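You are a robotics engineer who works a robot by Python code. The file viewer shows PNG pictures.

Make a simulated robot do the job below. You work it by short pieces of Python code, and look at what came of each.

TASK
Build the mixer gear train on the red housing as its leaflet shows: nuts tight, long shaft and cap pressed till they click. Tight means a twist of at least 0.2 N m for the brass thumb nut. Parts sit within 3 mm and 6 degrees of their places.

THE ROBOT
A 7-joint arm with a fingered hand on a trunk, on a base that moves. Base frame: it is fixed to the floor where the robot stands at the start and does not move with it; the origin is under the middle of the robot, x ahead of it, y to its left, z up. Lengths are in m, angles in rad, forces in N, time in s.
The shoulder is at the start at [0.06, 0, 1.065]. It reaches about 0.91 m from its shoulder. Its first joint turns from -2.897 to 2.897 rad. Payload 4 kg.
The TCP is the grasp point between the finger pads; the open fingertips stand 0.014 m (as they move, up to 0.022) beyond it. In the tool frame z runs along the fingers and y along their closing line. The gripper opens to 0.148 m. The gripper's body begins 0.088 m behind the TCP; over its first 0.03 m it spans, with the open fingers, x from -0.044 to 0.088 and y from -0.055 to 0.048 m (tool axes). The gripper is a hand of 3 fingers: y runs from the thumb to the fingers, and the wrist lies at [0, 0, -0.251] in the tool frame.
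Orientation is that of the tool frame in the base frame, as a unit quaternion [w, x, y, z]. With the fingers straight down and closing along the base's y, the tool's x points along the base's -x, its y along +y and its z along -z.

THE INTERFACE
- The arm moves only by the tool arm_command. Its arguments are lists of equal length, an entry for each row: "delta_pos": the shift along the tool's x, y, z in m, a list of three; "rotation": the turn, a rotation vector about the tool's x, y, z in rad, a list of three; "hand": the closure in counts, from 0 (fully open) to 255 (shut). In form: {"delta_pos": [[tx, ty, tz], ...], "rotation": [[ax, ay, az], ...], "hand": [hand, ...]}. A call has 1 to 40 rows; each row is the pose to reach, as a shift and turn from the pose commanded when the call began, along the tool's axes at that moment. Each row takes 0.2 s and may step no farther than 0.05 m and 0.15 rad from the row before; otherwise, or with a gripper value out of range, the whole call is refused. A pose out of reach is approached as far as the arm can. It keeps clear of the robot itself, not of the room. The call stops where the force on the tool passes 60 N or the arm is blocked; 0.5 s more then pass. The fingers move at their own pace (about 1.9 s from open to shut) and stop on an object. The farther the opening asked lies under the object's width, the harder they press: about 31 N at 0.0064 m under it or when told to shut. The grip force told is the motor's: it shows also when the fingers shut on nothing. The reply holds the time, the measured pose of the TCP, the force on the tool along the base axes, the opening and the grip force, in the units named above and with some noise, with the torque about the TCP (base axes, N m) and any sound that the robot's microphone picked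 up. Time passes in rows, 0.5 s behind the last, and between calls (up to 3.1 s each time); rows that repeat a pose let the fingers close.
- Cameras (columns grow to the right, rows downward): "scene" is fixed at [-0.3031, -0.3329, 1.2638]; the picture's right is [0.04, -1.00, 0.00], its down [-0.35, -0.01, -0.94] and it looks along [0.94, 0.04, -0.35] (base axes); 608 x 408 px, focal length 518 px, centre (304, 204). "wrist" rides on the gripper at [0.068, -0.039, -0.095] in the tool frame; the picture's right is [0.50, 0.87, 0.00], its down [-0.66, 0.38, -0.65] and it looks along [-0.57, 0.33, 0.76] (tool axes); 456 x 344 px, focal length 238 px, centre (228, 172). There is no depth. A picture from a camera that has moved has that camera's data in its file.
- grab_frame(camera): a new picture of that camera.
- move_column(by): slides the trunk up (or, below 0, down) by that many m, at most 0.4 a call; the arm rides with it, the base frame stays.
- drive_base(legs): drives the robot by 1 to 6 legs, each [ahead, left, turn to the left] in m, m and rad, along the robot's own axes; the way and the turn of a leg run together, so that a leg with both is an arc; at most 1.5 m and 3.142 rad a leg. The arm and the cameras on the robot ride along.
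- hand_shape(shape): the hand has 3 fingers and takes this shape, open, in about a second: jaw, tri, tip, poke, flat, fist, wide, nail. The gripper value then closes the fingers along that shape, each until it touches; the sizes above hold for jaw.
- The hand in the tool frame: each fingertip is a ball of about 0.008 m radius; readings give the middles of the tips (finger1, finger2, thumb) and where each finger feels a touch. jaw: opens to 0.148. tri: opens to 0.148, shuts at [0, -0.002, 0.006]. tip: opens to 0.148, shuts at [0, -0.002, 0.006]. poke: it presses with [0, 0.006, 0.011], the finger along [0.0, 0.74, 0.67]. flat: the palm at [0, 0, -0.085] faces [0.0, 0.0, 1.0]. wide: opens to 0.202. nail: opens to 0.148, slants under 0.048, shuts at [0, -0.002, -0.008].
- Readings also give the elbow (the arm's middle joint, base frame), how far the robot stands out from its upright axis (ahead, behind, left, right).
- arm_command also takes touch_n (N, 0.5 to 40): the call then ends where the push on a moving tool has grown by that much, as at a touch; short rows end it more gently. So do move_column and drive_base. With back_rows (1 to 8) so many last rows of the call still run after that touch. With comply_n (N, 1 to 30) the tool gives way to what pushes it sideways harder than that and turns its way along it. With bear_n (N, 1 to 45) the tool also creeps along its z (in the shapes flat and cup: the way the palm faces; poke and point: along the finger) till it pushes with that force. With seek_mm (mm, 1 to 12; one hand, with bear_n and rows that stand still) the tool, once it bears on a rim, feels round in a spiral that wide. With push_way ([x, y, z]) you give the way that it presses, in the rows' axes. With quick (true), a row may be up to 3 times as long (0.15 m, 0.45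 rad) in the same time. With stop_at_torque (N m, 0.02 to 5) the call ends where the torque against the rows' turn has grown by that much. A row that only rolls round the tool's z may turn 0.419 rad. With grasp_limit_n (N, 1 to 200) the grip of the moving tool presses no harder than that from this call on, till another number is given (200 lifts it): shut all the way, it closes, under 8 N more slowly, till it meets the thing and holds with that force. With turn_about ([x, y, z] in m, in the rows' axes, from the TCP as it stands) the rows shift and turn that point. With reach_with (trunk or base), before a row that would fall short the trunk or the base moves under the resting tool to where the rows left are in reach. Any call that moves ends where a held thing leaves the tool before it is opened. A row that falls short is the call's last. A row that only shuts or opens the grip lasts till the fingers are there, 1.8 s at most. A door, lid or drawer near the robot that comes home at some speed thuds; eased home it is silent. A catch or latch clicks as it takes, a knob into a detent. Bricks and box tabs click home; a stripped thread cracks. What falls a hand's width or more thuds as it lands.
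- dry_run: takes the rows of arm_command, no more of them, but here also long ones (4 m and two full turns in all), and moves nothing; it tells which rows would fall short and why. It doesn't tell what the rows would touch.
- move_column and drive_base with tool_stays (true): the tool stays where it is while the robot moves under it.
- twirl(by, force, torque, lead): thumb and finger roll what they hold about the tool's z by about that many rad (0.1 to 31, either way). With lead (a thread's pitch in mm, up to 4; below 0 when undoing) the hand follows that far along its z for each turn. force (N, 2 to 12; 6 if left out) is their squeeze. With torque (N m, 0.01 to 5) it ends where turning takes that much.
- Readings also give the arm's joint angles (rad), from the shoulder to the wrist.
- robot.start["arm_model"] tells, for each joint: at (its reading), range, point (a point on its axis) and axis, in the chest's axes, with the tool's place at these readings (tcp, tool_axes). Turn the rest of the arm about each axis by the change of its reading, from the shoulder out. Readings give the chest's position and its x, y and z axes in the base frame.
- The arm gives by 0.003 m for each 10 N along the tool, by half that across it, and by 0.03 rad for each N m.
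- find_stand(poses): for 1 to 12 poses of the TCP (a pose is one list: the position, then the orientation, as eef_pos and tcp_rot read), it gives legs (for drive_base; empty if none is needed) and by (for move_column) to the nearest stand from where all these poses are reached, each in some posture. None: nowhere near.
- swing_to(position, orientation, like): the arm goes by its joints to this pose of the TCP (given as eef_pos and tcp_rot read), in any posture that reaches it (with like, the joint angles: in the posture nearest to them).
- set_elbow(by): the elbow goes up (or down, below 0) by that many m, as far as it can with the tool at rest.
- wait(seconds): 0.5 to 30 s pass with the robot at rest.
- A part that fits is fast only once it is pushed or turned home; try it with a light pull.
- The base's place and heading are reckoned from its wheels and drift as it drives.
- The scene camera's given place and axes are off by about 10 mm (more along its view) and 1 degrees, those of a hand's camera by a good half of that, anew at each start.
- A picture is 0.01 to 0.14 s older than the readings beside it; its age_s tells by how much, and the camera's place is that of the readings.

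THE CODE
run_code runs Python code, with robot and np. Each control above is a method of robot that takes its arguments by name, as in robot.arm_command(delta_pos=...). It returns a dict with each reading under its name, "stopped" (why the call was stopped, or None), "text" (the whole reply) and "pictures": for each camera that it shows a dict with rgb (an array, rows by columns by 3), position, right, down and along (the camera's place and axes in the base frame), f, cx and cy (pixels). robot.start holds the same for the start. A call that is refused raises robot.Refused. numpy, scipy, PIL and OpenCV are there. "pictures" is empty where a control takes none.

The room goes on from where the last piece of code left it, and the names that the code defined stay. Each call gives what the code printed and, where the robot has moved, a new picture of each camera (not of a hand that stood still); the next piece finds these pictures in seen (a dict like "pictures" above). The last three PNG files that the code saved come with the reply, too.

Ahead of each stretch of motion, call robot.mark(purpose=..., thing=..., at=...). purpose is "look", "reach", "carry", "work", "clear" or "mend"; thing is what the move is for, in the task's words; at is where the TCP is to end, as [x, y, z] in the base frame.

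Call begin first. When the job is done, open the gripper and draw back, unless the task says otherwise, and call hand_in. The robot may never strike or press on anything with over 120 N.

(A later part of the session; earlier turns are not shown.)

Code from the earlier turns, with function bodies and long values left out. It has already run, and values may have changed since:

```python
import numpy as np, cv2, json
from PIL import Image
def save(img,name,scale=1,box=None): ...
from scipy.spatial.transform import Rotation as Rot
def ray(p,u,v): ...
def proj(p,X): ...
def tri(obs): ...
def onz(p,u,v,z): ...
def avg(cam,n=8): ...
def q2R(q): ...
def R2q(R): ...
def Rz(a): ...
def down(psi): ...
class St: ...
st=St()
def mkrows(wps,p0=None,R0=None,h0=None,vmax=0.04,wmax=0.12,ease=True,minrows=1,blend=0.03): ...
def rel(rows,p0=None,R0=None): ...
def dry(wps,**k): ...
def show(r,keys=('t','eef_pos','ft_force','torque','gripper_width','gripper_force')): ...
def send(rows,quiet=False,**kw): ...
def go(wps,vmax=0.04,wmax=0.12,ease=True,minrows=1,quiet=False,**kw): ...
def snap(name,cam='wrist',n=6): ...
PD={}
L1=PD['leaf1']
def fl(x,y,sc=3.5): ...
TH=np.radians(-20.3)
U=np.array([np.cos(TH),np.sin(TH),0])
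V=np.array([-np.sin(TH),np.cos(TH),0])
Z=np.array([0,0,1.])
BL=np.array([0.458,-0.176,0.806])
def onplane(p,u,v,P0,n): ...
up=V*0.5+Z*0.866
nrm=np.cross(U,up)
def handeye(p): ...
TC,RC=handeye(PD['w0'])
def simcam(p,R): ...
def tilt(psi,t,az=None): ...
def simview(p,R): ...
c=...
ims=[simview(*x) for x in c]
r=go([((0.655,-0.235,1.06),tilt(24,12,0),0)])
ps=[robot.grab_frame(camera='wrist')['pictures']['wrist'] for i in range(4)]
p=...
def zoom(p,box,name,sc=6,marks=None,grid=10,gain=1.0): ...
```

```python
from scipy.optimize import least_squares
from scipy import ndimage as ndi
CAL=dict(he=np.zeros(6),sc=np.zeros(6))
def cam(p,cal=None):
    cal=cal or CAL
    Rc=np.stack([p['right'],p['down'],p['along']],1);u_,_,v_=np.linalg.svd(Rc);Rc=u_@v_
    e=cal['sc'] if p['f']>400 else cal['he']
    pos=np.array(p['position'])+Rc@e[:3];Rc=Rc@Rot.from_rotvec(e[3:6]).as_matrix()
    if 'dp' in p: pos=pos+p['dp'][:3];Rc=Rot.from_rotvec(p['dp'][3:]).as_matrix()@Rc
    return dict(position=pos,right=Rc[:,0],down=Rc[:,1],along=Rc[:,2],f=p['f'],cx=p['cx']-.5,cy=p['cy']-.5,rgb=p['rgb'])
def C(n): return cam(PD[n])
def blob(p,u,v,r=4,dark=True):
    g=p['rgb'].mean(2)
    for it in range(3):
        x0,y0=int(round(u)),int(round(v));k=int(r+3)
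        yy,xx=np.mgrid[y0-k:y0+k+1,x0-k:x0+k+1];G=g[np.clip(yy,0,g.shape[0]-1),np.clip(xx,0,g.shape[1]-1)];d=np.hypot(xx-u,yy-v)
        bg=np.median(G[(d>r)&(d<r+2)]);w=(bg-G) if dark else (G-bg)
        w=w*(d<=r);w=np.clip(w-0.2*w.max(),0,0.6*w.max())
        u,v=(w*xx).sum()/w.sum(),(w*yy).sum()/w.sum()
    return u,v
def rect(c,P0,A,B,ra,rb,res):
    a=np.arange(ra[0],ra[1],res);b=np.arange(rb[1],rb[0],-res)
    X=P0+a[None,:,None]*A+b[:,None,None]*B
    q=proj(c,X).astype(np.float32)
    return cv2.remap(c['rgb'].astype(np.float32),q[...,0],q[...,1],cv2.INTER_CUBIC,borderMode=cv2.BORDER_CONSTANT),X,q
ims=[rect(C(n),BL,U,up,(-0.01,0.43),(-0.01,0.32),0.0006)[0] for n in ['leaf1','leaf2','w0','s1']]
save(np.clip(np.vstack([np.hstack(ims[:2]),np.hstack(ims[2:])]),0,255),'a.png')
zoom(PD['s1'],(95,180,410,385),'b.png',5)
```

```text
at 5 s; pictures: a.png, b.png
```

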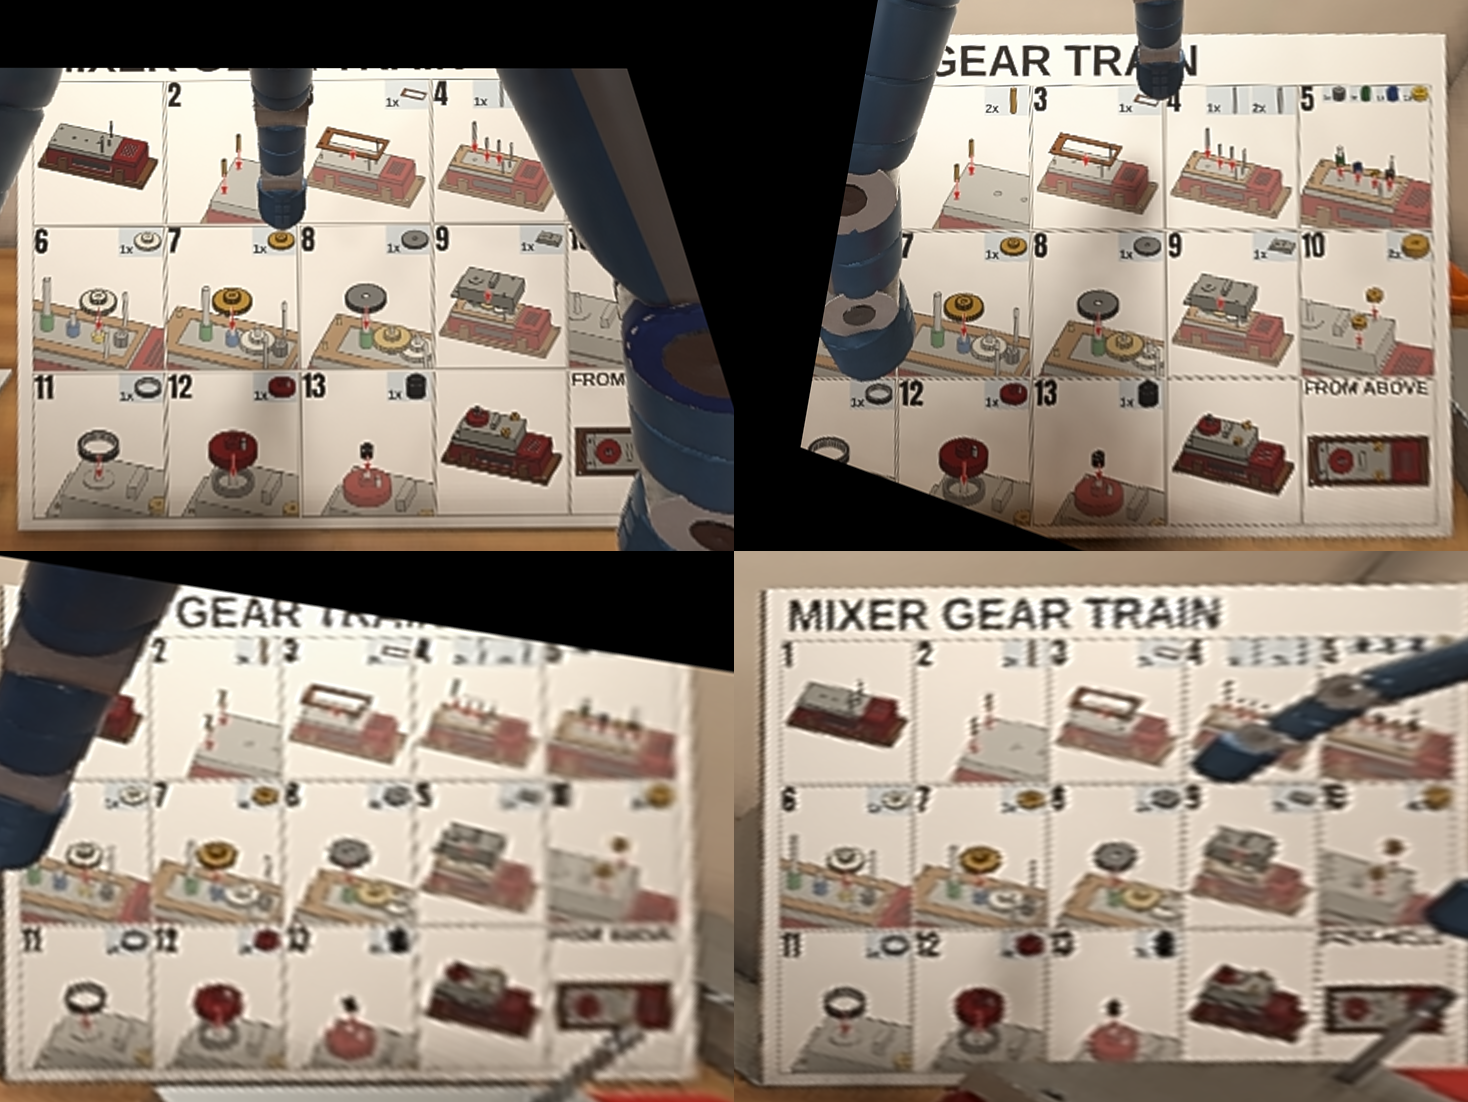

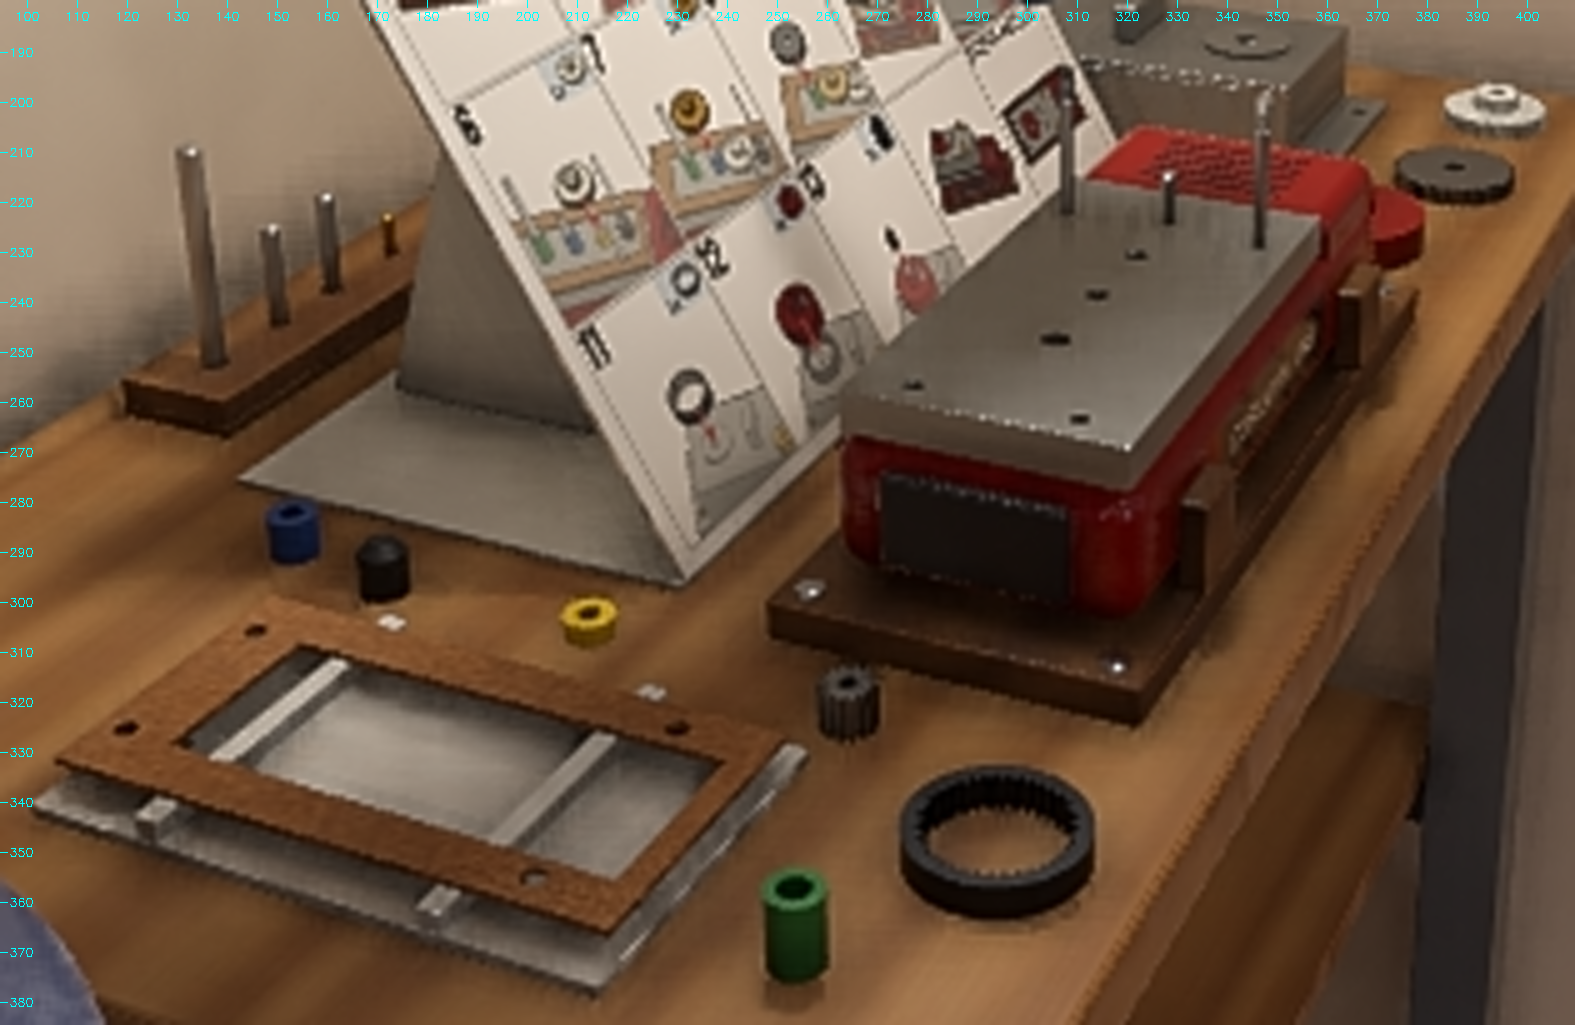

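```python
OBS={}  # name -> {view:(u,v,sigma)}
def add(nm,view,u,v,sg=0.35): OBS.setdefault(nm,{})[view]=(float(u),float(v),sg)
def zc(X,Y,box,sc): return box[0]+(X+.5)/sc-.5,box[1]+(Y+.5)/sc-.5
w0pts={'green':(986,171,3.5),'pinion':(815,444,2),'yellow':(996,627,2.2),'blue':(1186,815,0),'dowB':(492,608,3),'dowA':(653,718,3),'holeL':(473,738,4),'hole2':(401,790,3),'hole3':(336,837,3),
'screw2':(545,368,0),'screw1':(801,574,0),'gh1':(1187,312,3),'gh2':(990,447,3),'gh3':(1412,618,2.5),'gh4':(1273,691,2.5),'longtop':(1186,1183,0),'gin1':(1124,278,0),'gin2':(970,385,0),'gin3':(1388,589,0),'gin4':(1243,664,0),'trayc1':(1172,172,0),'standc':(1194,874,0)}
s1pts={'green':(795,888,4),'pinion':(849,682,2.5),'yellow':(590,612,3),'blue':(293,512,3),'dowB':(1080,419,3),'dowA':(913,385,3),'holeL':(1055,339,4),'hole2':(1098,294,3),'hole3':(1137,256,3),
'screw2':(1117,665,0),'screw1':(811,589,0),'gh1':(532,876,0),'gh2':(677,727,3),'gh3':(126,728,3),'gh4':(256,630,3),'longtop':(189,150,0),'gin1':(615,877,0),'gin2':(726,761,0),'gin3':(177,742,0),'gin4':(302,644,0),'trayc1':(598,986,0),'standc':(238,479,0)}
for view,pp,box,sc in [('w0',w0pts,(55,75),6),('s1',s1pts,(95,180),5)]:
    for k,(X,Y,r) in pp.items():
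        u,v=zc(X,Y,box,sc)
        if r: u,v=blob(PD[view],u,v,r)
        add(k,view,u,v,0.3 if r else 0.7)
for k,(X,Y,r) in {'dowA':(1168,126,6),'yellow':(1114,315,4.5),'pinion':(1288,42,5.5)}.items(): add(k,'leaf1',*blob(PD['leaf1'],*zc(X,Y,(0,0),3),r))
# leaflet patches
def leafmatch(views,ref,P0,A,B,cent,res=0.0006,hw=16,sr=30,blur=None):
    R={n:rect(C(n),P0,A,B,(-0.04,0.46),(-0.04,0.35),res) for n in views}
    G={n:R[n][0].mean(2) for n in views}
    out=[]
    for i,(a,b) in enumerate(cent):
        x=int((a+0.04)/res);y=int((0.35-b)/res)
        for n in views:
            if n==ref: continue
            bl=blur.get(n,1.0)
            T=cv2.GaussianBlur(G[ref],(0,0),bl)[y-hw:y+hw+1,x-hw:x+hw+1]
            I=cv2.GaussianBlur(G[n],(0,0),1.0)[y-hw-sr:y+hw+sr+1,x-hw-sr:x+hw+sr+1]
            if I.shape!=(2*(hw+sr)+1,)*2: continue
            m=cv2.matchTemplate(I,T,cv2.TM_CCOEFF_NORMED);j,k=np.unravel_index(m.argmax(),m.shape)
            if m.max()<0.85 or min(j,k)==0 or max(j,k)==2*sr: continue
            dx=.5*(m[j,k-1]-m[j,k+1])/(m[j,k-1]-2*m[j,k]+m[j,k+1]);dy=.5*(m[j-1,k]-m[j+1,k])/(m[j-1,k]-2*m[j,k]+m[j+1,k])
            q=[ndi.map_coordinates(R[n][2][...,t],[[y+j-sr+dy],[x+k-sr+dx]],order=1)[0] for t in (0,1)]
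            nm=f'lf_{ref}_{i}';add(nm,ref,*R[ref][2][y,x]);add(nm,n,*q);out.append((nm,n))
    return out
def ab(px,py): return (-0.01+px*0.0006,0.32-py*0.0006)
c1=[ab(*x) for x in [(98,302),(232,300),(365,298),(98,445),(233,448),(367,455),(147,388),(282,387),(415,387),(415,240),(147,242),(180,387),(315,387),(45,387),(470,420),(545,465),(470,285),(335,145),(400,185),(470,175),(230,170),(415,95),(140,170),(60,150),(308,240),(442,240),(174,240)]]
c2=[(a-734*0.0006,b) for a,b in [ab(*x) for x in [(1415,245),(1312,245),(1372,298),(1358,322),(1340,458),(1405,462),(1340,160),(1395,170),(1415,95),(1308,100),(975,62),(1040,62),(1105,62)]]]
o=leafmatch(['leaf1','leaf2','w0','s1'],'leaf1',BL,U,up,c1,blur={'w0':2.2,'s1':2.2,'leaf2':1.0})
o+=leafmatch(['leaf2','w0','s1'],'leaf2',BL,U,up,c2,blur={'w0':2.5,'s1':2.5})
print(len(o))
PT={}
def BA(verbose=True,sp=0.0007,sr=0.0025,groups=None):
    names=[k for k in OBS if len(OBS[k])>=2]
    views=sorted({v for k in names for v in OBS[k]});wv=[v for v in views if PD[v]['f']<400]
    X0=np.array([tri([(C(v),*OBS[k][v][:2]) for v in OBS[k]])[0] for k in names])
    idx={v:[i for i,k in enumerate(names) if v in OBS[k]] for v in views}
    dat={v:np.array([OBS[names[i]][v] for i in idx[v]]) for v in views}
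    G=[[names.index(k) for k in g if k in names] for g in (groups or GROUPS)]
    def unpack(x):
        cal=dict(he=x[:6],sc=x[6:12]);dp={v:x[12+6*i:18+6*i] for i,v in enumerate(wv)};X=x[12+6*len(wv):].reshape(-1,3);return cal,dp,X
    def res(x,det=False):
        cal,dp,X=unpack(x);rs=[];D={}
        for v in views:
            p=dict(PD[v]);p.pop('dp',None)
            if v in dp: p['dp']=dp[v]
            e=(proj(cam(p,cal),X[idx[v]])-dat[v][:,:2]);D[v]=e;e=e/dat[v][:,2:]
            n=np.linalg.norm(e,axis=1,keepdims=True)+1e-9;e=e*np.sqrt(2*4*np.log1p(n**2/8))/n
            rs.append(e.ravel())
        rs+= [cal['he'][:3]/0.004,cal['he'][3:]/0.008,cal['sc'][:3]/[0.008,0.008,0.015],cal['sc'][3:]/0.015]+[np.r_[d[:3]/sp,d[3:]/sr] for d in dp.values()]
        for g in G:
            if len(g)>1: rs.append((X[g,2]-X[g,2].mean())/0.0002)
        rs+=[f(cal,dp,dict(zip(names,X))) for f in EXTRA]
        return D if det else np.concatenate(rs)
    x0=np.r_[CAL['he'],CAL['sc'],np.concatenate([PD[v].get('dp',np.zeros(6)) for v in wv]),X0.ravel()]
    so=least_squares(res,x0,x_scale=0.001,max_nfev=30)
    cal,dp,X=unpack(so.x);CAL.update(he=cal['he'].copy(),sc=cal['sc'].copy())
    for v in dp: PD[v]['dp']=dp[v].copy()
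    PT.update(dict(zip(names,X)))
    sd=np.sqrt(np.diag(np.linalg.pinv(so.jac.T@so.jac)))
    if verbose:
        print('cost',so.cost,'he mm',cal['he'][:3]*1e3,'deg',np.degrees(cal['he'][3:]),'sd',sd[:3]*1e3,np.degrees(sd[3:6]))
        print('sc mm',cal['sc'][:3]*1e3,'deg',np.degrees(cal['sc'][3:]),'sd',sd[6:9]*1e3)
        D=res(so.x,True)
        for v in views:
            n=np.linalg.norm(D[v],axis=1);print(v,len(n),'med %.2f'%np.median(n),[(names[idx[v][i]],round(n[i],1)) for i in np.where(n>1.2)[0]],np.r_[dp[v][:3]*1e3,np.degrees(dp[v][3:])].round(2) if v in dp else '')
    return {k:sd[12+6*len(wv)+3*i:][:3] for i,k in enumerate(names)}
GROUPS=[['dowA','dowB','holeL','hole2','hole3'],['gh1','gh2','gh3','gh4','gin1','gin2','gin3','gin4'],['screw1','screw2']];EXTRA=[]
sd=BA()
for k in PT:
    if not k.startswith('lf'): print(k,PT[k],sd[k]*1e3)
```

```text
94
cost 175.25490345051477 he mm [-1.0065  0.0469  3.9953] deg [-0.5409 -0.0742  0.3084] sd [2.2922 3.3326 2.5881] [0.1951 0.206  0.227 ]
sc mm [ -7.988   -9.8479 -10.1042] deg [-0.5512  0.0088 -0.3322] sd [3.3805 4.0002 3.6243]
leaf1 30 med 0.06 [('lf_leaf1_23', np.float64(17.1))] [-0.12 -0.47 -0.89 -0.11  0.11 -0.  ]
leaf2 33 med 0.04 [('lf_leaf1_13', np.float64(18.5)), ('lf_leaf1_22', np.float64(28.5)), ('lf_leaf2_12', np.float64(20.1))] [-0.01  0.51  0.82  0.11 -0.09  0.05]
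s1 57 med 0.07 [('lf_leaf1_23', np.float64(9.5)), ('lf_leaf2_12', np.float64(9.2))] 
w0 61 med 0.10 [('lf_leaf2_8', np.float64(3.3)), ('lf_leaf2_9', np.float64(10.6))] [ 0.13 -0.1  -0.   -0.02 -0.06 -0.05]
green [ 0.2725 -0.2339  0.8251] [2.3742 2.7191 4.2029]
pinion [ 0.386  -0.2353  0.8164] [2.2739 2.7147 4.0471]
yellow [ 0.4349 -0.1422  0.808 ] [2.1314 2.5096 4.1399]
blue [ 0.4821 -0.0269  0.8167] [5.2572 3.0747 5.2026]
dowB [ 0.4366 -0.3064  0.8851] [2.4039 2.8281 3.8408]
dowA [ 0.4576 -0.2504  0.8851] [2.1831 2.6563 3.8326]
holeL [ 0.495  -0.2963  0.8851] [2.5492 2.8232 3.841 ]
hole2 [ 0.5318 -0.3099  0.8851] [2.7367 2.8909 3.8411]
hole3 [ 0.5669 -0.3234  0.8851] [2.9495 2.963  3.8412]
screw2 [ 0.3994 -0.32    0.8172] [3.8118 3.0685 4.7675]
screw1 [ 0.4389 -0.2171  0.8172] [4.0278 2.8923 4.7687]
gh1 [ 0.2854 -0.1582  0.8166] [2.1406 2.5629 4.2527]
gh2 [ 0.3583 -0.1861  0.8166] [2.2984 2.5698 4.2498]
gh3 [ 0.3497 -0.0179  0.8166] [2.1155 2.4873 4.2541]
gh4 [ 0.4051 -0.0397  0.8166] [2.2436 2.45   4.2534]
longtop [0.5954 0.0396 0.9075] [7.9401 4.5127 5.5108]
gin1 [ 0.2852 -0.1812  0.8166] [2.3651 2.6839 4.2532]
gin2 [ 0.3412 -0.2034  0.8166] [2.5414 2.7251 4.2533]
gin3 [ 0.3432 -0.0356  0.8166] [2.3918 2.6444 4.2542]
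gin4 [ 0.3987 -0.0571  0.8166] [2.5675 2.6214 4.2541]
trayc1 [ 0.2542 -0.1825  0.8049] [2.8333 2.7983 4.7338]
standc [0.5271 0.0086 0.8036] [6.5687 3.9755 6.0579]
at 5 s; pictures: none, as the robot has not moved
```

```python
for k,v in [('lf_leaf1_23','s1'),('lf_leaf1_13','leaf2'),('lf_leaf1_22','leaf2'),('lf_leaf2_12','s1'),('lf_leaf2_8','w0'),('lf_leaf2_9','w0')]: OBS.pop(k,None)
sd=BA()
TH=np.radians(-20.6);U=np.array([np.cos(TH),np.sin(TH),0]);V=np.array([-np.sin(TH),np.cos(TH),0])
O=PT['holeL'].copy();O[2]=0
def uv(X): X=np.asarray(X)-O;return np.array([X@U,X@V,X[2]])
def W(u,v,z): return O+u*U+v*V+z*Z
ZT=PT['standc'][2]-0.002
LF=np.array([PT[k] for k in PT if k.startswith('lf') and k in OBS]);LFc=LF.mean(0);LFn=np.linalg.svd(LF-LFc)[2][2];print('leaf normal',LFn@U,LFn@V,LFn[2])
sc_=C('s1')
for nm,(X,Y) in {'TL':(122,388),'TR':(927,105),'BL':(716,1470)}.items():
    P=onplane(sc_,*zc(X,Y,(130,85),7),LFc,LFn);print(nm,P,uv(P))
for nm,(X,Y,z) in {'rlong':(215,362,.018),'rs1':(279,322,.018),'rs2':(332,290,.018),'rd1':(391,255,.018),'rc1':(122,381,.018),'rc2':(226,401,.018),'rc2b':(226,435,0),'white':(1495,103,.012),'grey':(1454,167,.01),'ring':(997,822,.012),'cap':(383,585,0),'gusset':(396,385,.002)}.items():
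    P=onz(sc_,*zc(X,Y,(95,180),5),ZT+z);print(nm,P,uv(P))
for nm,(u,v) in {'c_front_left':(692,45),'c_back_left':(1070,598),'front':(135,590)}.items(): P=onz(C('w0'),u/3,v/3,ZT);print(nm,P,uv(P))
for nm,(u,v) in {'bb1':(870,262),'bb2':(940,215),'bb3':(0,140),'bb4':(300,375),'base1':(765,100),'base2':(830,190),'base3':(930,215)}.items(): P=onz(C('w0'),u/3,v/3,0 if nm[1]=='b' else 0.25);print(nm,P,uv(P))
P=onz(sc_,420.5,201.7,ZT);print('far',P,uv(P));print('robot',uv([0,0,0]),'shoulder',uv([0.06,0,0]))
P=onz(C('leaf1'),40,42,ZT+0.012);print('nut',P,uv(P))
for k in ['green','pinion','yellow','blue','gh1','gh4','dowA','dowB','hole2','hole3']: print(k,uv(PT[k]))
```

```text
cost 11.920943246036195 he mm [-0.906   0.0535  3.9506] deg [-0.5393 -0.0759  0.3343] sd [2.2937 3.3342 2.5905] [0.1954 0.2105 0.2307]
sc mm [-8.1412 -9.594  -9.1815] deg [-0.5304  0.0204 -0.2965] sd [3.3949 4.0185 3.6526]
leaf1 27 med 0.06 [] [-0.13 -0.48 -0.85 -0.1   0.11  0.01]
leaf2 28 med 0.05 [] [-0.    0.53  0.78  0.1  -0.07  0.03]
s1 52 med 0.06 [] 
w0 55 med 0.08 [] [ 0.12 -0.12 -0.   -0.02 -0.08 -0.05]
leaf normal -0.0005432885136747858 0.8660739937964403 -0.4999155349727337
TL [ 0.5157 -0.0318  1.0652] [-0.0735  0.2549  1.0652]
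TR [ 0.9051 -0.1767  1.067 ] [0.342  0.2563 1.067 ]
BL [ 0.4625 -0.1705  0.8077] [-0.0745  0.1063  0.8077]
rlong [0.5905 0.0372 0.8205] [-0.0278  0.3459  0.8205]
rs1 [0.6276 0.0238 0.8205] [0.0117 0.3463 0.8205]
rs2 [0.6592 0.0116 0.8205] [0.0455 0.346  0.8205]
rd1 [ 0.6958 -0.003   0.8205] [0.0849 0.3452 0.8205]
rc1 [0.5725 0.0674 0.8205] [-0.0553  0.3678  0.8205]
rc2 [0.5581 0.0217 0.8205] [-0.0527  0.3199  0.8205]
rc2b [0.5643 0.0259 0.8025] [-0.0483  0.326   0.8025]
white [ 0.9249 -0.5026  0.8145] [ 0.4751 -0.0419  0.8145]
grey [ 0.842  -0.4735  0.8125] [ 0.3874 -0.0437  0.8125]
ring [ 0.3197 -0.2865  0.8145] [-0.1674 -0.0525  0.8145]
cap [ 0.4592 -0.0652  0.8025] [-0.1147  0.2038  0.8025]
gusset [ 0.6057 -0.029   0.8045] [0.0097 0.2892 0.8045]
c_front_left [ 0.1597 -0.2764  0.8025] [-0.3207 -0.0993  0.8025]
c_back_left [0.3352 0.1818 0.8025] [-0.3177  0.3913  0.8025]
front [ 0.6984 -0.4785  0.8025] [ 0.2547 -0.099   0.8025]
bb1 [0.3706 0.2086 0.    ] [-0.2939  0.4289  0.    ]
bb2 [0.2534 0.2574 0.    ] [-0.4208  0.4333  0.    ]
bb3 [ 0.878  -1.0632  0.    ] [ 0.6285 -0.5831  0.    ]
bb4 [ 1.0765 -0.5913  0.    ] [ 0.6483 -0.0714  0.    ]
base1 [ 0.2276 -0.1302  0.25  ] [-0.3086  0.0614  0.25  ]
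base2 [ 0.27   -0.0031  0.25  ] [-0.3137  0.1953  0.25  ]
base3 [0.2307 0.1276 0.25  ] [-0.3964  0.3038  0.25  ]
far [ 0.9498 -0.5754  0.8025] [ 0.5241 -0.1012  0.8025]
robot [-0.5674  0.1032  0.    ] shoulder [-0.5113  0.1243  0.    ]
nut [ 0.7822 -0.3531  0.8145] [0.289  0.0479 0.8145]
green [-0.2302 -0.0198  0.8256]
pinion [-0.1234  0.0188  0.8167]
yellow [-0.1104  0.123   0.8085]
blue [-0.107   0.2471  0.8174]
gh1 [-0.2448  0.0554  0.8173]
gh4 [-0.1744  0.2082  0.8173]
dowA [-0.0511  0.0298  0.8854]
dowB [-0.0511 -0.03    0.8854]
hole2 [0.0392 0.0002 0.8854]
hole3 [ 0.0768 -0.0001  0.8854]
at 5 s; pictures: none, as the robot has not moved
```

```python
def pose(P,R): return [float(a) for a in P]+R2q(R)
def dn(az): return down(az-20.6-30)   # az: bench azimuth in which the hand camera looks (0=+u, 90=+v)
poses=[pose(W(.125,.346,.842),dn(0)),pose(W(-.028,.346,.89),dn(0)),pose(W(.125,.346,1.11),dn(0)),pose(W(-.21,.13,.82),dn(0)),pose(W(-.107,.247,.815),dn(0)),pose(W(-.23,-.02,.815),dn(0)),pose(W(.475,-.042,.815),dn(0)),pose(W(.43,.1,.86),dn(0)),pose(W(-.05,-.03,.9),dn(0)),pose(W(.11,-.03,.96),dn(0))]
r=robot.find_stand(poses=poses);print(r['text'])
if r.get('legs'):
    x,y,h=0,0,0
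    for a,l,t in r['legs']:
        print(a,l,t,uv([a,l,0]),np.degrees(t)+20.6)
im,_,_=rect(C('w0'),W(0,0,0),U,V,(-1.2,0.8),(-1.2,0.6),0.002)
save(np.clip(im,0,255),'a.png')
```

```text
legs: None
by: None
at 5 s; pictures: scene, wrist, a.png
```

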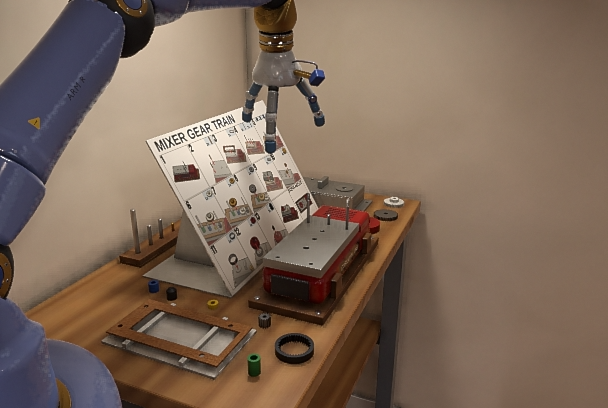

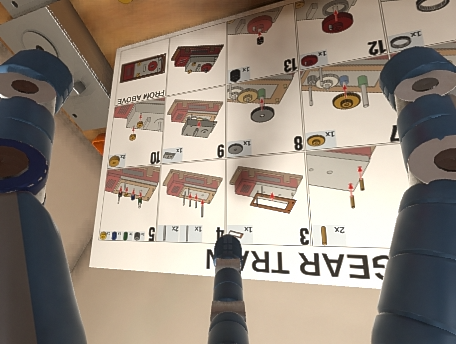

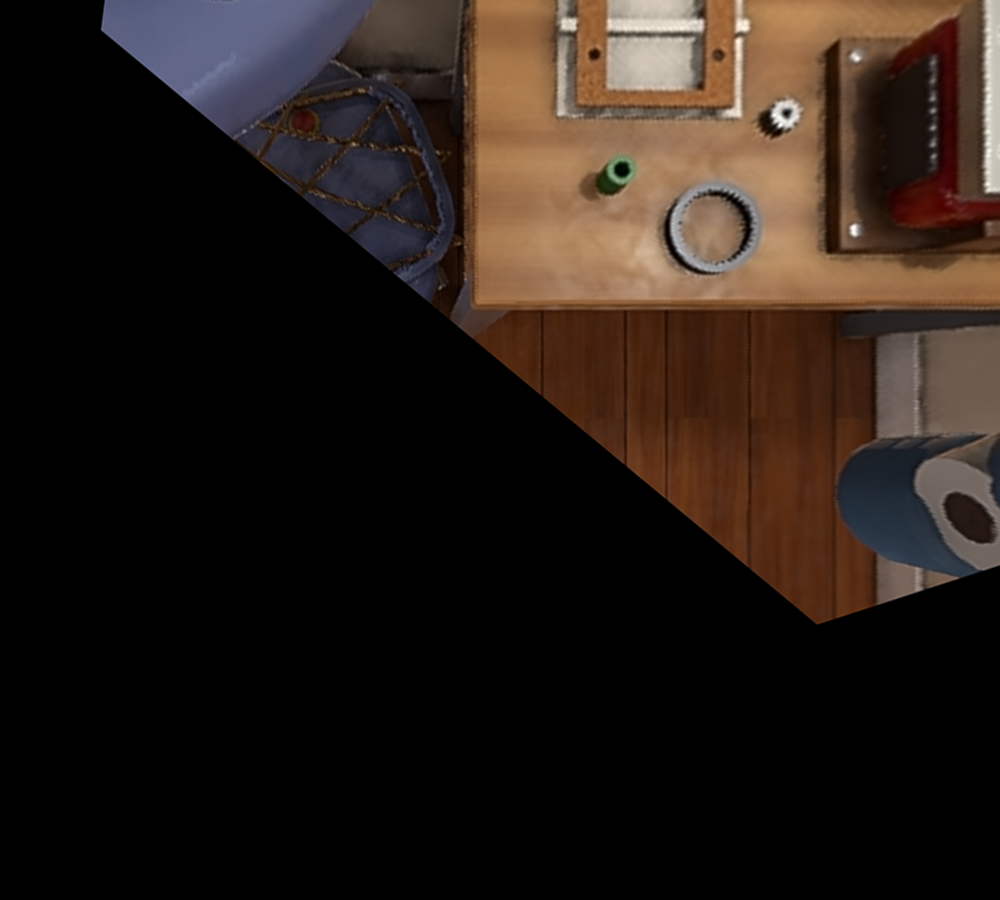

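```python
def fs(poses,label=''):
    r=robot.find_stand(poses=poses);L=r.get('legs')
    out=''
    if L:
        x,y,h=st.last['robot x, y, heading']
        for a,l,t in L:
            x+=a*np.cos(h)-l*np.sin(h);y+=a*np.sin(h)+l*np.cos(h);h+=t
        out=f'uv {uv([x,y,0])[:2]} heading {np.degrees(h)+20.6:.0f}'
    print(label,r['text'].replace('\n',' '),out)
for i,q in enumerate(poses): fs([q],i)
fs([poses[0],poses[2],poses[8]],'rack+plate')
fs([poses[6],poses[7],poses[8]],'far+plate')
fs([poses[6],poses[7],poses[0]],'far+rack')
fs([pose(W(.1,.25,.85),dn(0)),poses[6]],'mid')
fs([pose(W(.25,.30,.85),dn(0))],'mid')
fs([pose(W(.3,.35,.82),dn(0))],'mid')
```

```text
0 legs: [[0.45, -0.45, 0.0], [0.0, 0.0, 1.047]] by: -0.2 uv [ 0.0132 -0.1572] heading 81
1 legs: [] by: 0.0 
2 legs: [[0.525, -0.375, 0.0], [0.0, 0.0, 1.571]] by: -0.2 uv [ 0.0569 -0.0606] heading 111
3 legs: [] by: 0.0 
4 legs: [] by: 0.0 
5 legs: [] by: 0.0 
6 legs: [[0.375, -0.675, 0.0]] by: 0.0 uv [ 0.0224 -0.3942] heading 21
7 legs: [[0.45, -0.675, 0.0]] by: 0.0 uv [ 0.0925 -0.3677] heading 21
8 legs: [] by: 0.0 
9 legs: [[0.075, -0.6, 0.0]] by: 0.0 uv [-0.2848 -0.4298] heading 21
rack+plate legs: None by: None 
far+plate legs: [[0.45, -0.675, 0.0]] by: 0.0 uv [ 0.0925 -0.3677] heading 21
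far+rack legs: [[0.45, -0.45, 0.0], [0.0, 0.0, 1.047]] by: -0.2 uv [ 0.0132 -0.1572] heading 81
mid legs: [[0.375, -0.525, 0.0], [0.0, 0.0, 0.262]] by: -0.2 uv [-0.0306 -0.2538] heading 36
mid legs: [[0.525, -0.525, 0.0], [0.0, 0.0, 0.524]] by: -0.2 uv [ 0.1098 -0.2009] heading 51
mid legs: [[0.525, -0.45, 0.0], [0.0, 0.0, 1.047]] by: -0.2 uv [ 0.0833 -0.1307] heading 81
at 5 s; pictures: scene, wrist
```

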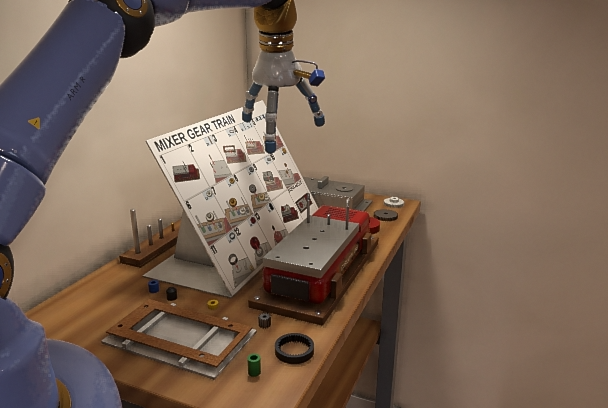

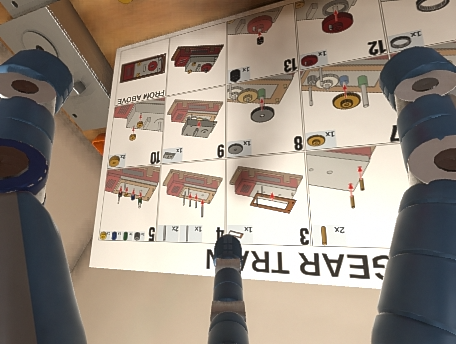

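```python
for z in [0.70,0.75,0.8,0.85,0.9]:
    print(z,'w0',[onz(C('w0'),u/3,v/3,z)[:2].round(3).tolist() for u,v in [(1120,0),(1040,140),(997,330),(1020,430),(1100,505),(1220,528)]])
    print('   s',[onz(C('s1'),u,v,z)[:2].round(3).tolist() for u,v in [(122,406),(112,378),(90,352),(65,341),(48,340)]])
zoom(PD['s1'],(0,200,200,408),'a.png',5)
zoom(PD['s1'],(290,230,440,408),'b.png',5,gain=1.8)
zoom(PD['w0'],(200,0,456,200),'c.png',5,gain=1.3)
```

```text
0.7 w0 [[0.034, -0.069], [0.106, -0.052], [0.214, 0.021], [0.27, 0.106], [0.293, 0.233], [0.256, 0.354]]
   s [[0.308, -0.023], [0.369, 0.017], [0.435, 0.082], [0.464, 0.141], [0.465, 0.173]]
0.75 w0 [[0.042, -0.094], [0.107, -0.078], [0.204, -0.012], [0.254, 0.064], [0.275, 0.178], [0.242, 0.287]]
   s [[0.254, -0.049], [0.311, -0.013], [0.37, 0.047], [0.397, 0.101], [0.398, 0.13]]
0.8 w0 [[0.05, -0.118], [0.108, -0.104], [0.194, -0.046], [0.238, 0.022], [0.257, 0.123], [0.227, 0.22]]
   s [[0.201, -0.075], [0.252, -0.043], [0.305, 0.011], [0.33, 0.06], [0.331, 0.087]]
0.85 w0 [[0.058, -0.142], [0.109, -0.13], [0.184, -0.079], [0.223, -0.02], [0.238, 0.068], [0.213, 0.152]]
   s [[0.147, -0.102], [0.193, -0.072], [0.241, -0.024], [0.263, 0.02], [0.264, 0.044]]
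0.9 w0 [[0.067, -0.167], [0.11, -0.156], [0.174, -0.113], [0.207, -0.062], [0.22, 0.013], [0.199, 0.085]]
   s [[0.094, -0.128], [0.134, -0.102], [0.176, -0.059], [0.195, -0.021], [0.196, 0.0]]
at 5 s; pictures: a.png, b.png, c.png
```

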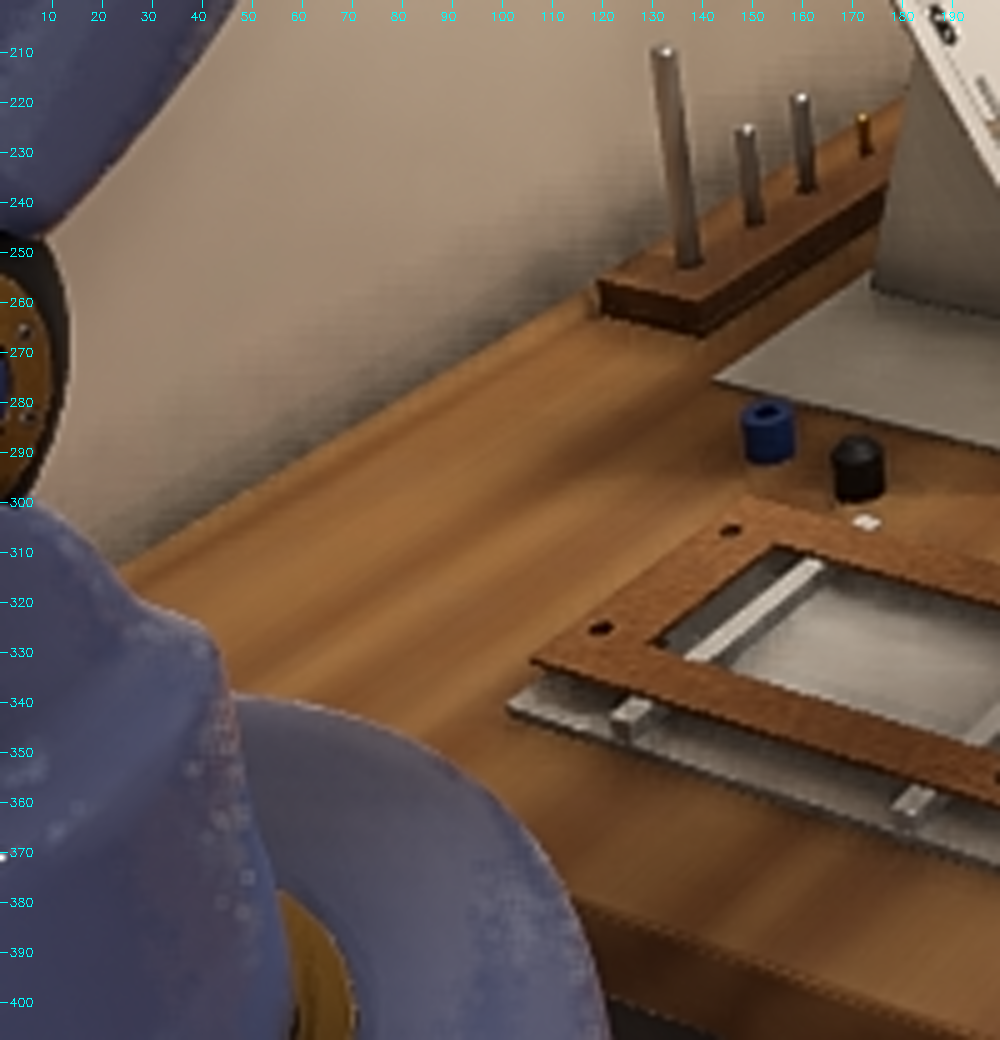

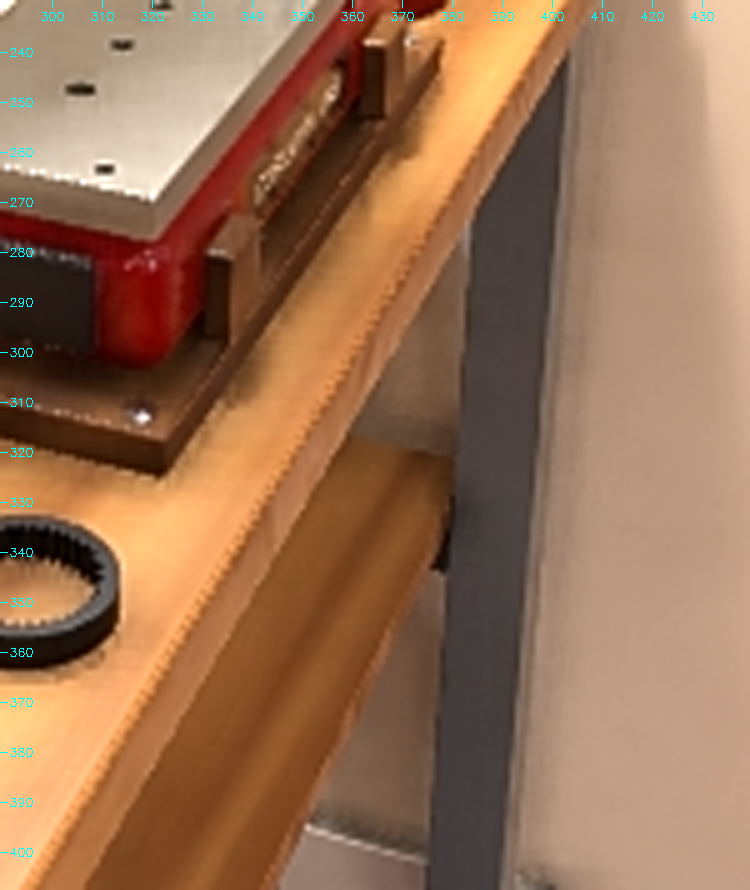

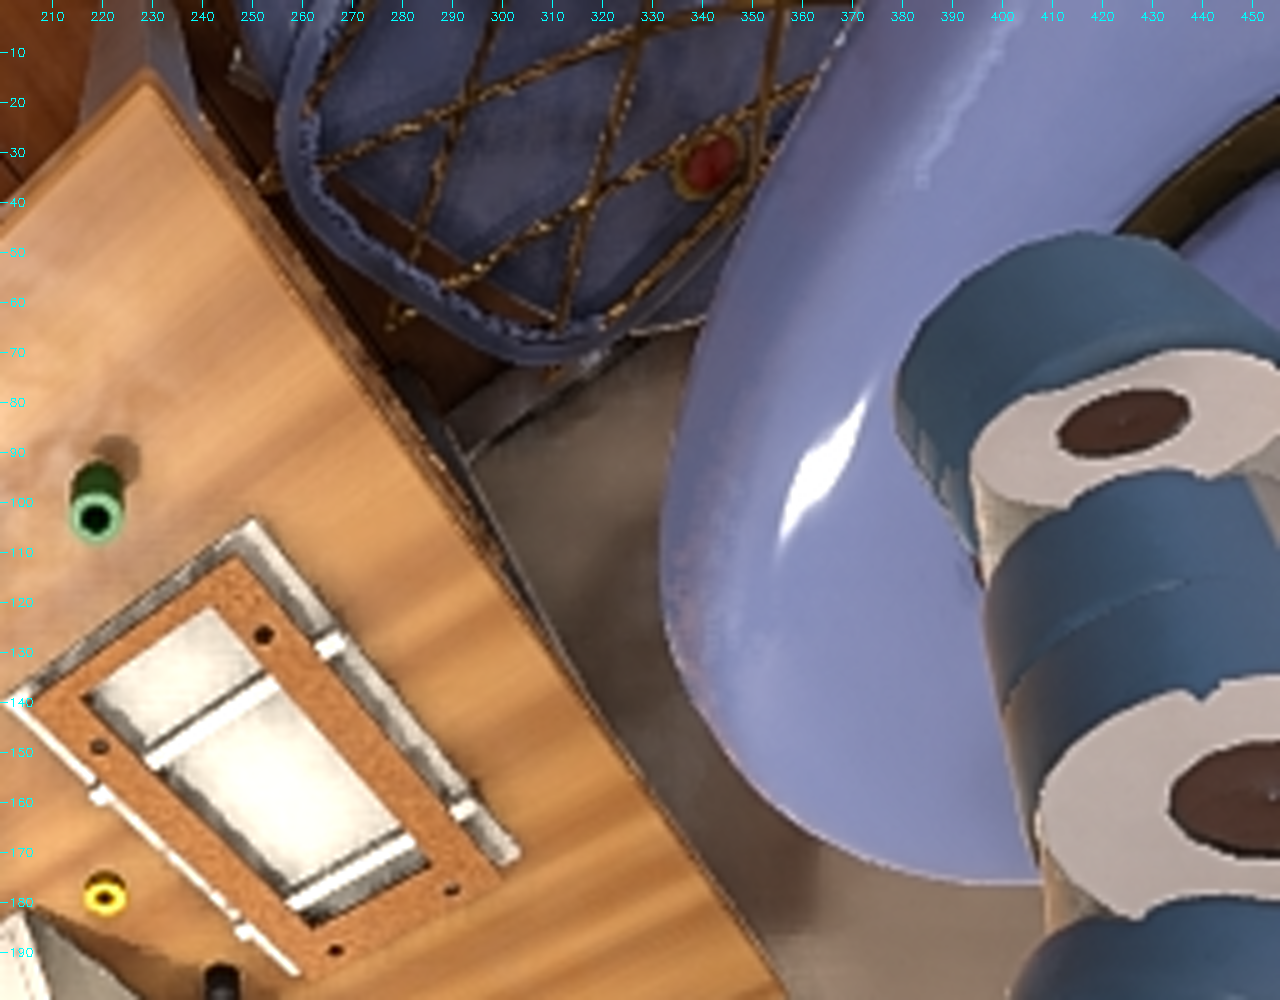

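```python
robot.mark(purpose='reach',thing='brass dowel',at=W(0.02,0.346,0.96).tolist())
r=robot.move_column(by=0.088);show(r);st.last=r
print(r['chest position'],r['chest axes'],r['trunk travel left (down, up)'],r['elbow'])
st.p=st.p+np.array([0,0,0.088])
r=robot.hand_shape(shape='tip');show(r);st.last=r;print(r['fingertips'],st.p)
r=dry([(W(0.02,0.25,1.12),dn(15),150),(W(0.02,0.346,1.09),dn(0),190),(W(0.02,0.346,0.96),dn(0),190)])
for u in [0.085,0.10,0.115,0.125]:
    print(u);dry([(W(u,0.346,0.842),dn(0),190)])
```

```text
stopped: None | t=6.2 eef_pos=[0.6547, -0.2375, 1.1466] ft_force=[0.7, -0.9, -0.9] torque=[0.02, 0.0, 0.01] gripper_width=0.1478 gripper_force=0.1
[-0.0004, 0.0001, 1.1518] [[1.0, 0.0, -0.0002], [0.0, 1.0, 0.0], [0.0002, 0.0, 1.0]] [-0.588, 0.002] [0.3269, -0.0682, 1.347]
stopped: None | t=7.1 eef_pos=[0.6545, -0.2376, 1.1471] ft_force=[-0.1, 0.2, -0.2] torque=[0.0, -0.01, 0.0] gripper_width=0.1478 gripper_force=0.1
[[0.0708, 0.0415, 0.0063], [-0.0713, 0.0409, 0.0058], [-0.0001, -0.0814, 0.0061]] [ 0.655 -0.235  1.148]
every row is in reach
fingertips at the last pose, as now bent (base frame): [[0.622, 0.1, 0.954], [0.712, -0.01, 0.954], [0.572, -0.033, 0.954]]
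0.085
every row is in reach
fingertips at the last pose, as now bent (base frame): [[0.683, 0.077, 0.836], [0.773, -0.032, 0.836], [0.633, -0.056, 0.836]]
0.1
every row is in reach
fingertips at the last pose, as now bent (base frame): [[0.697, 0.072, 0.836], [0.787, -0.038, 0.836], [0.647, -0.061, 0.836]]
0.115
every row is in reach
fingertips at the last pose, as now bent (base frame): [[0.711, 0.067, 0.836], [0.801, -0.043, 0.836], [0.661, -0.066, 0.836]]
0.125
would fall short: row 12, 13 (row 12: the arm is stretched; short by 0.018 m and 0.052 rad; no clear posture reaches the last pose from here; it does with the base 0.1 m ahead and 0.0 to the left; it does with the tool turned by [-0.017, -0.262, 0.0] rad about the base axes; with reach_with the robot looks for a place from which the rows are in reach)
fingertips at the last pose, as now bent (base frame): [[0.72, 0.063, 0.836], [0.81, -0.046, 0.836], [0.67, -0.07, 0.836]]
at 7 s; pictures: scene, wrist
```

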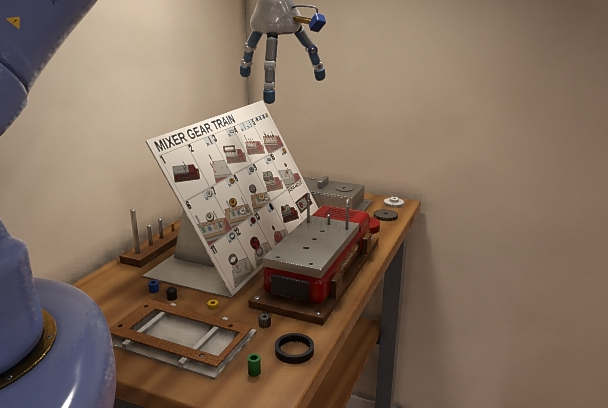

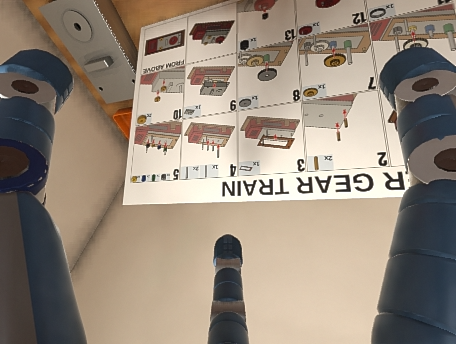

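```python
p=snap('leaf3');print(handeye(p)[0])
st.p=np.array(r0['eef_pos']) if False else np.array(st.last['eef_pos'])
robot.mark(purpose='reach',thing='brass dowel',at=W(0.02,0.346,0.97).tolist())
r=go([(W(0.03,0.28,1.125),dn(12),170),(W(0.02,0.346,1.09),dn(0),200),(W(0.02,0.346,0.97),dn(0),200)])
print(r['fingertips'],'elbow',uv(r['elbow']),r['joint angles'],r['chest position'])
p=snap('rack1');print(handeye(p)[0])
PD['s2']=avg('scene')
save(p['rgb'],'a.png',3)
```

```text
[ 0.0655 -0.0372 -0.0946]
stopped: None | t=10.8 eef_pos=[0.634, 0.0227, 0.9683] ft_force=[-0.9, 0.4, 0.2] torque=[0.0, 0.02, 0.0] gripper_width=0.0318 gripper_force=0.0
   > joints allow a turn about the tool's z of: [4.189, -2.793]
   cmd-meas mm [ 1.2893 -2.1399  1.7   ] rot deg [ 0.1036 -0.049  -0.033 ]
[[0.0215, 0.0127, 0.0059], [-0.0209, 0.0116, 0.0072], [-0.0004, -0.0231, 0.006]] elbow [-0.2906  0.3263  1.3149] [-0.478, 0.998, -0.827, 1.244, 0.726, 1.197, -1.058] [0.0002, -0.0007, 1.1509]
[ 0.0668 -0.0372 -0.0947]
at 11 s; pictures: scene, wrist, a.png
```

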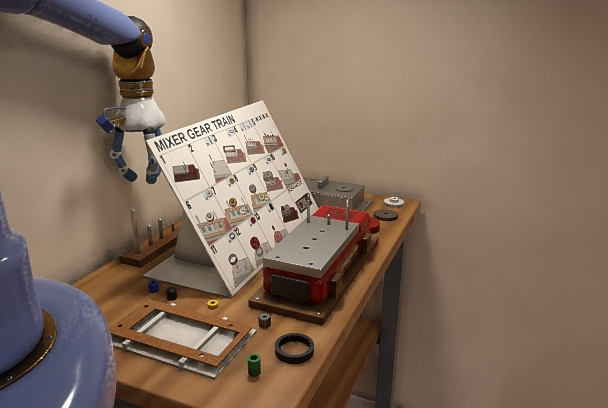

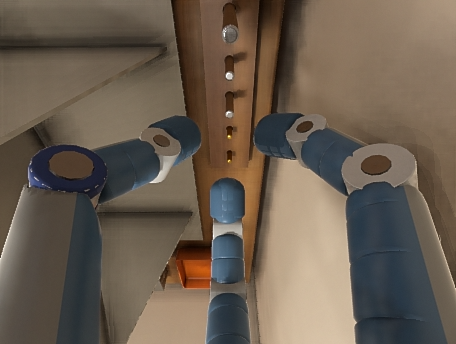

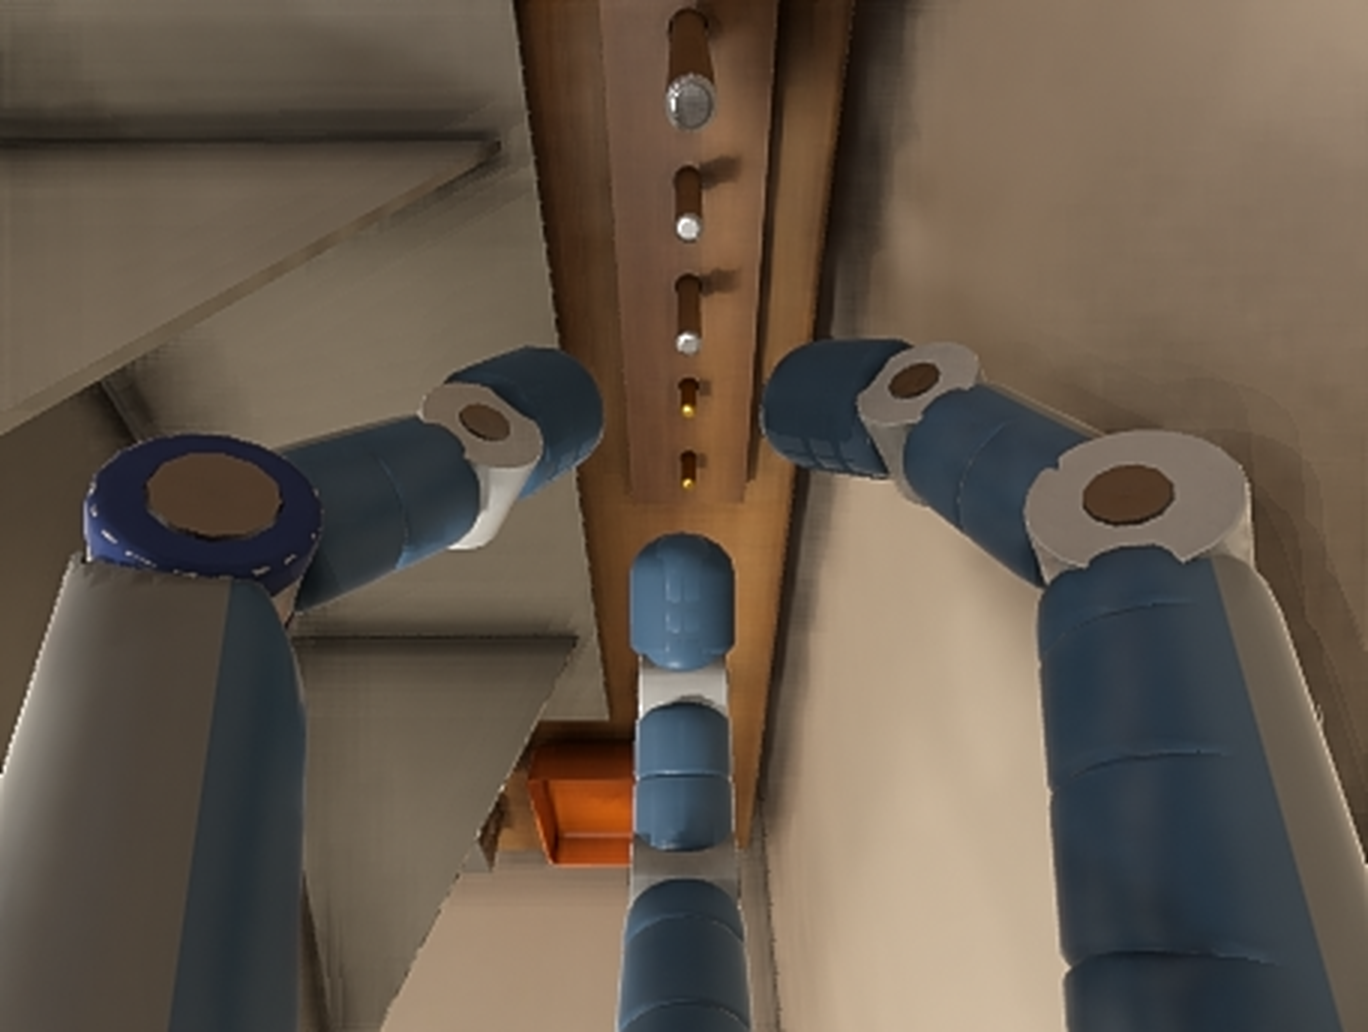

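```python
print(PD['leaf3']['position']-PD['leaf2']['position'],PD['leaf3']['along']-PD['leaf2']['along'],PD['leaf3']['right']-PD['leaf2']['right'])
zoom(PD['rack1'],(190,0,270,175),'a.png',8,gain=1.3)
zoom(PD['s1'],(115,200,185,272),'b.png',14,gain=1.2)
```

```text
[0.0002 0.0019 0.0889] [0.0011 0.0005 0.0011] [-0.0001 -0.0007 -0.0019]
at 11 s; pictures: a.png, b.png
```

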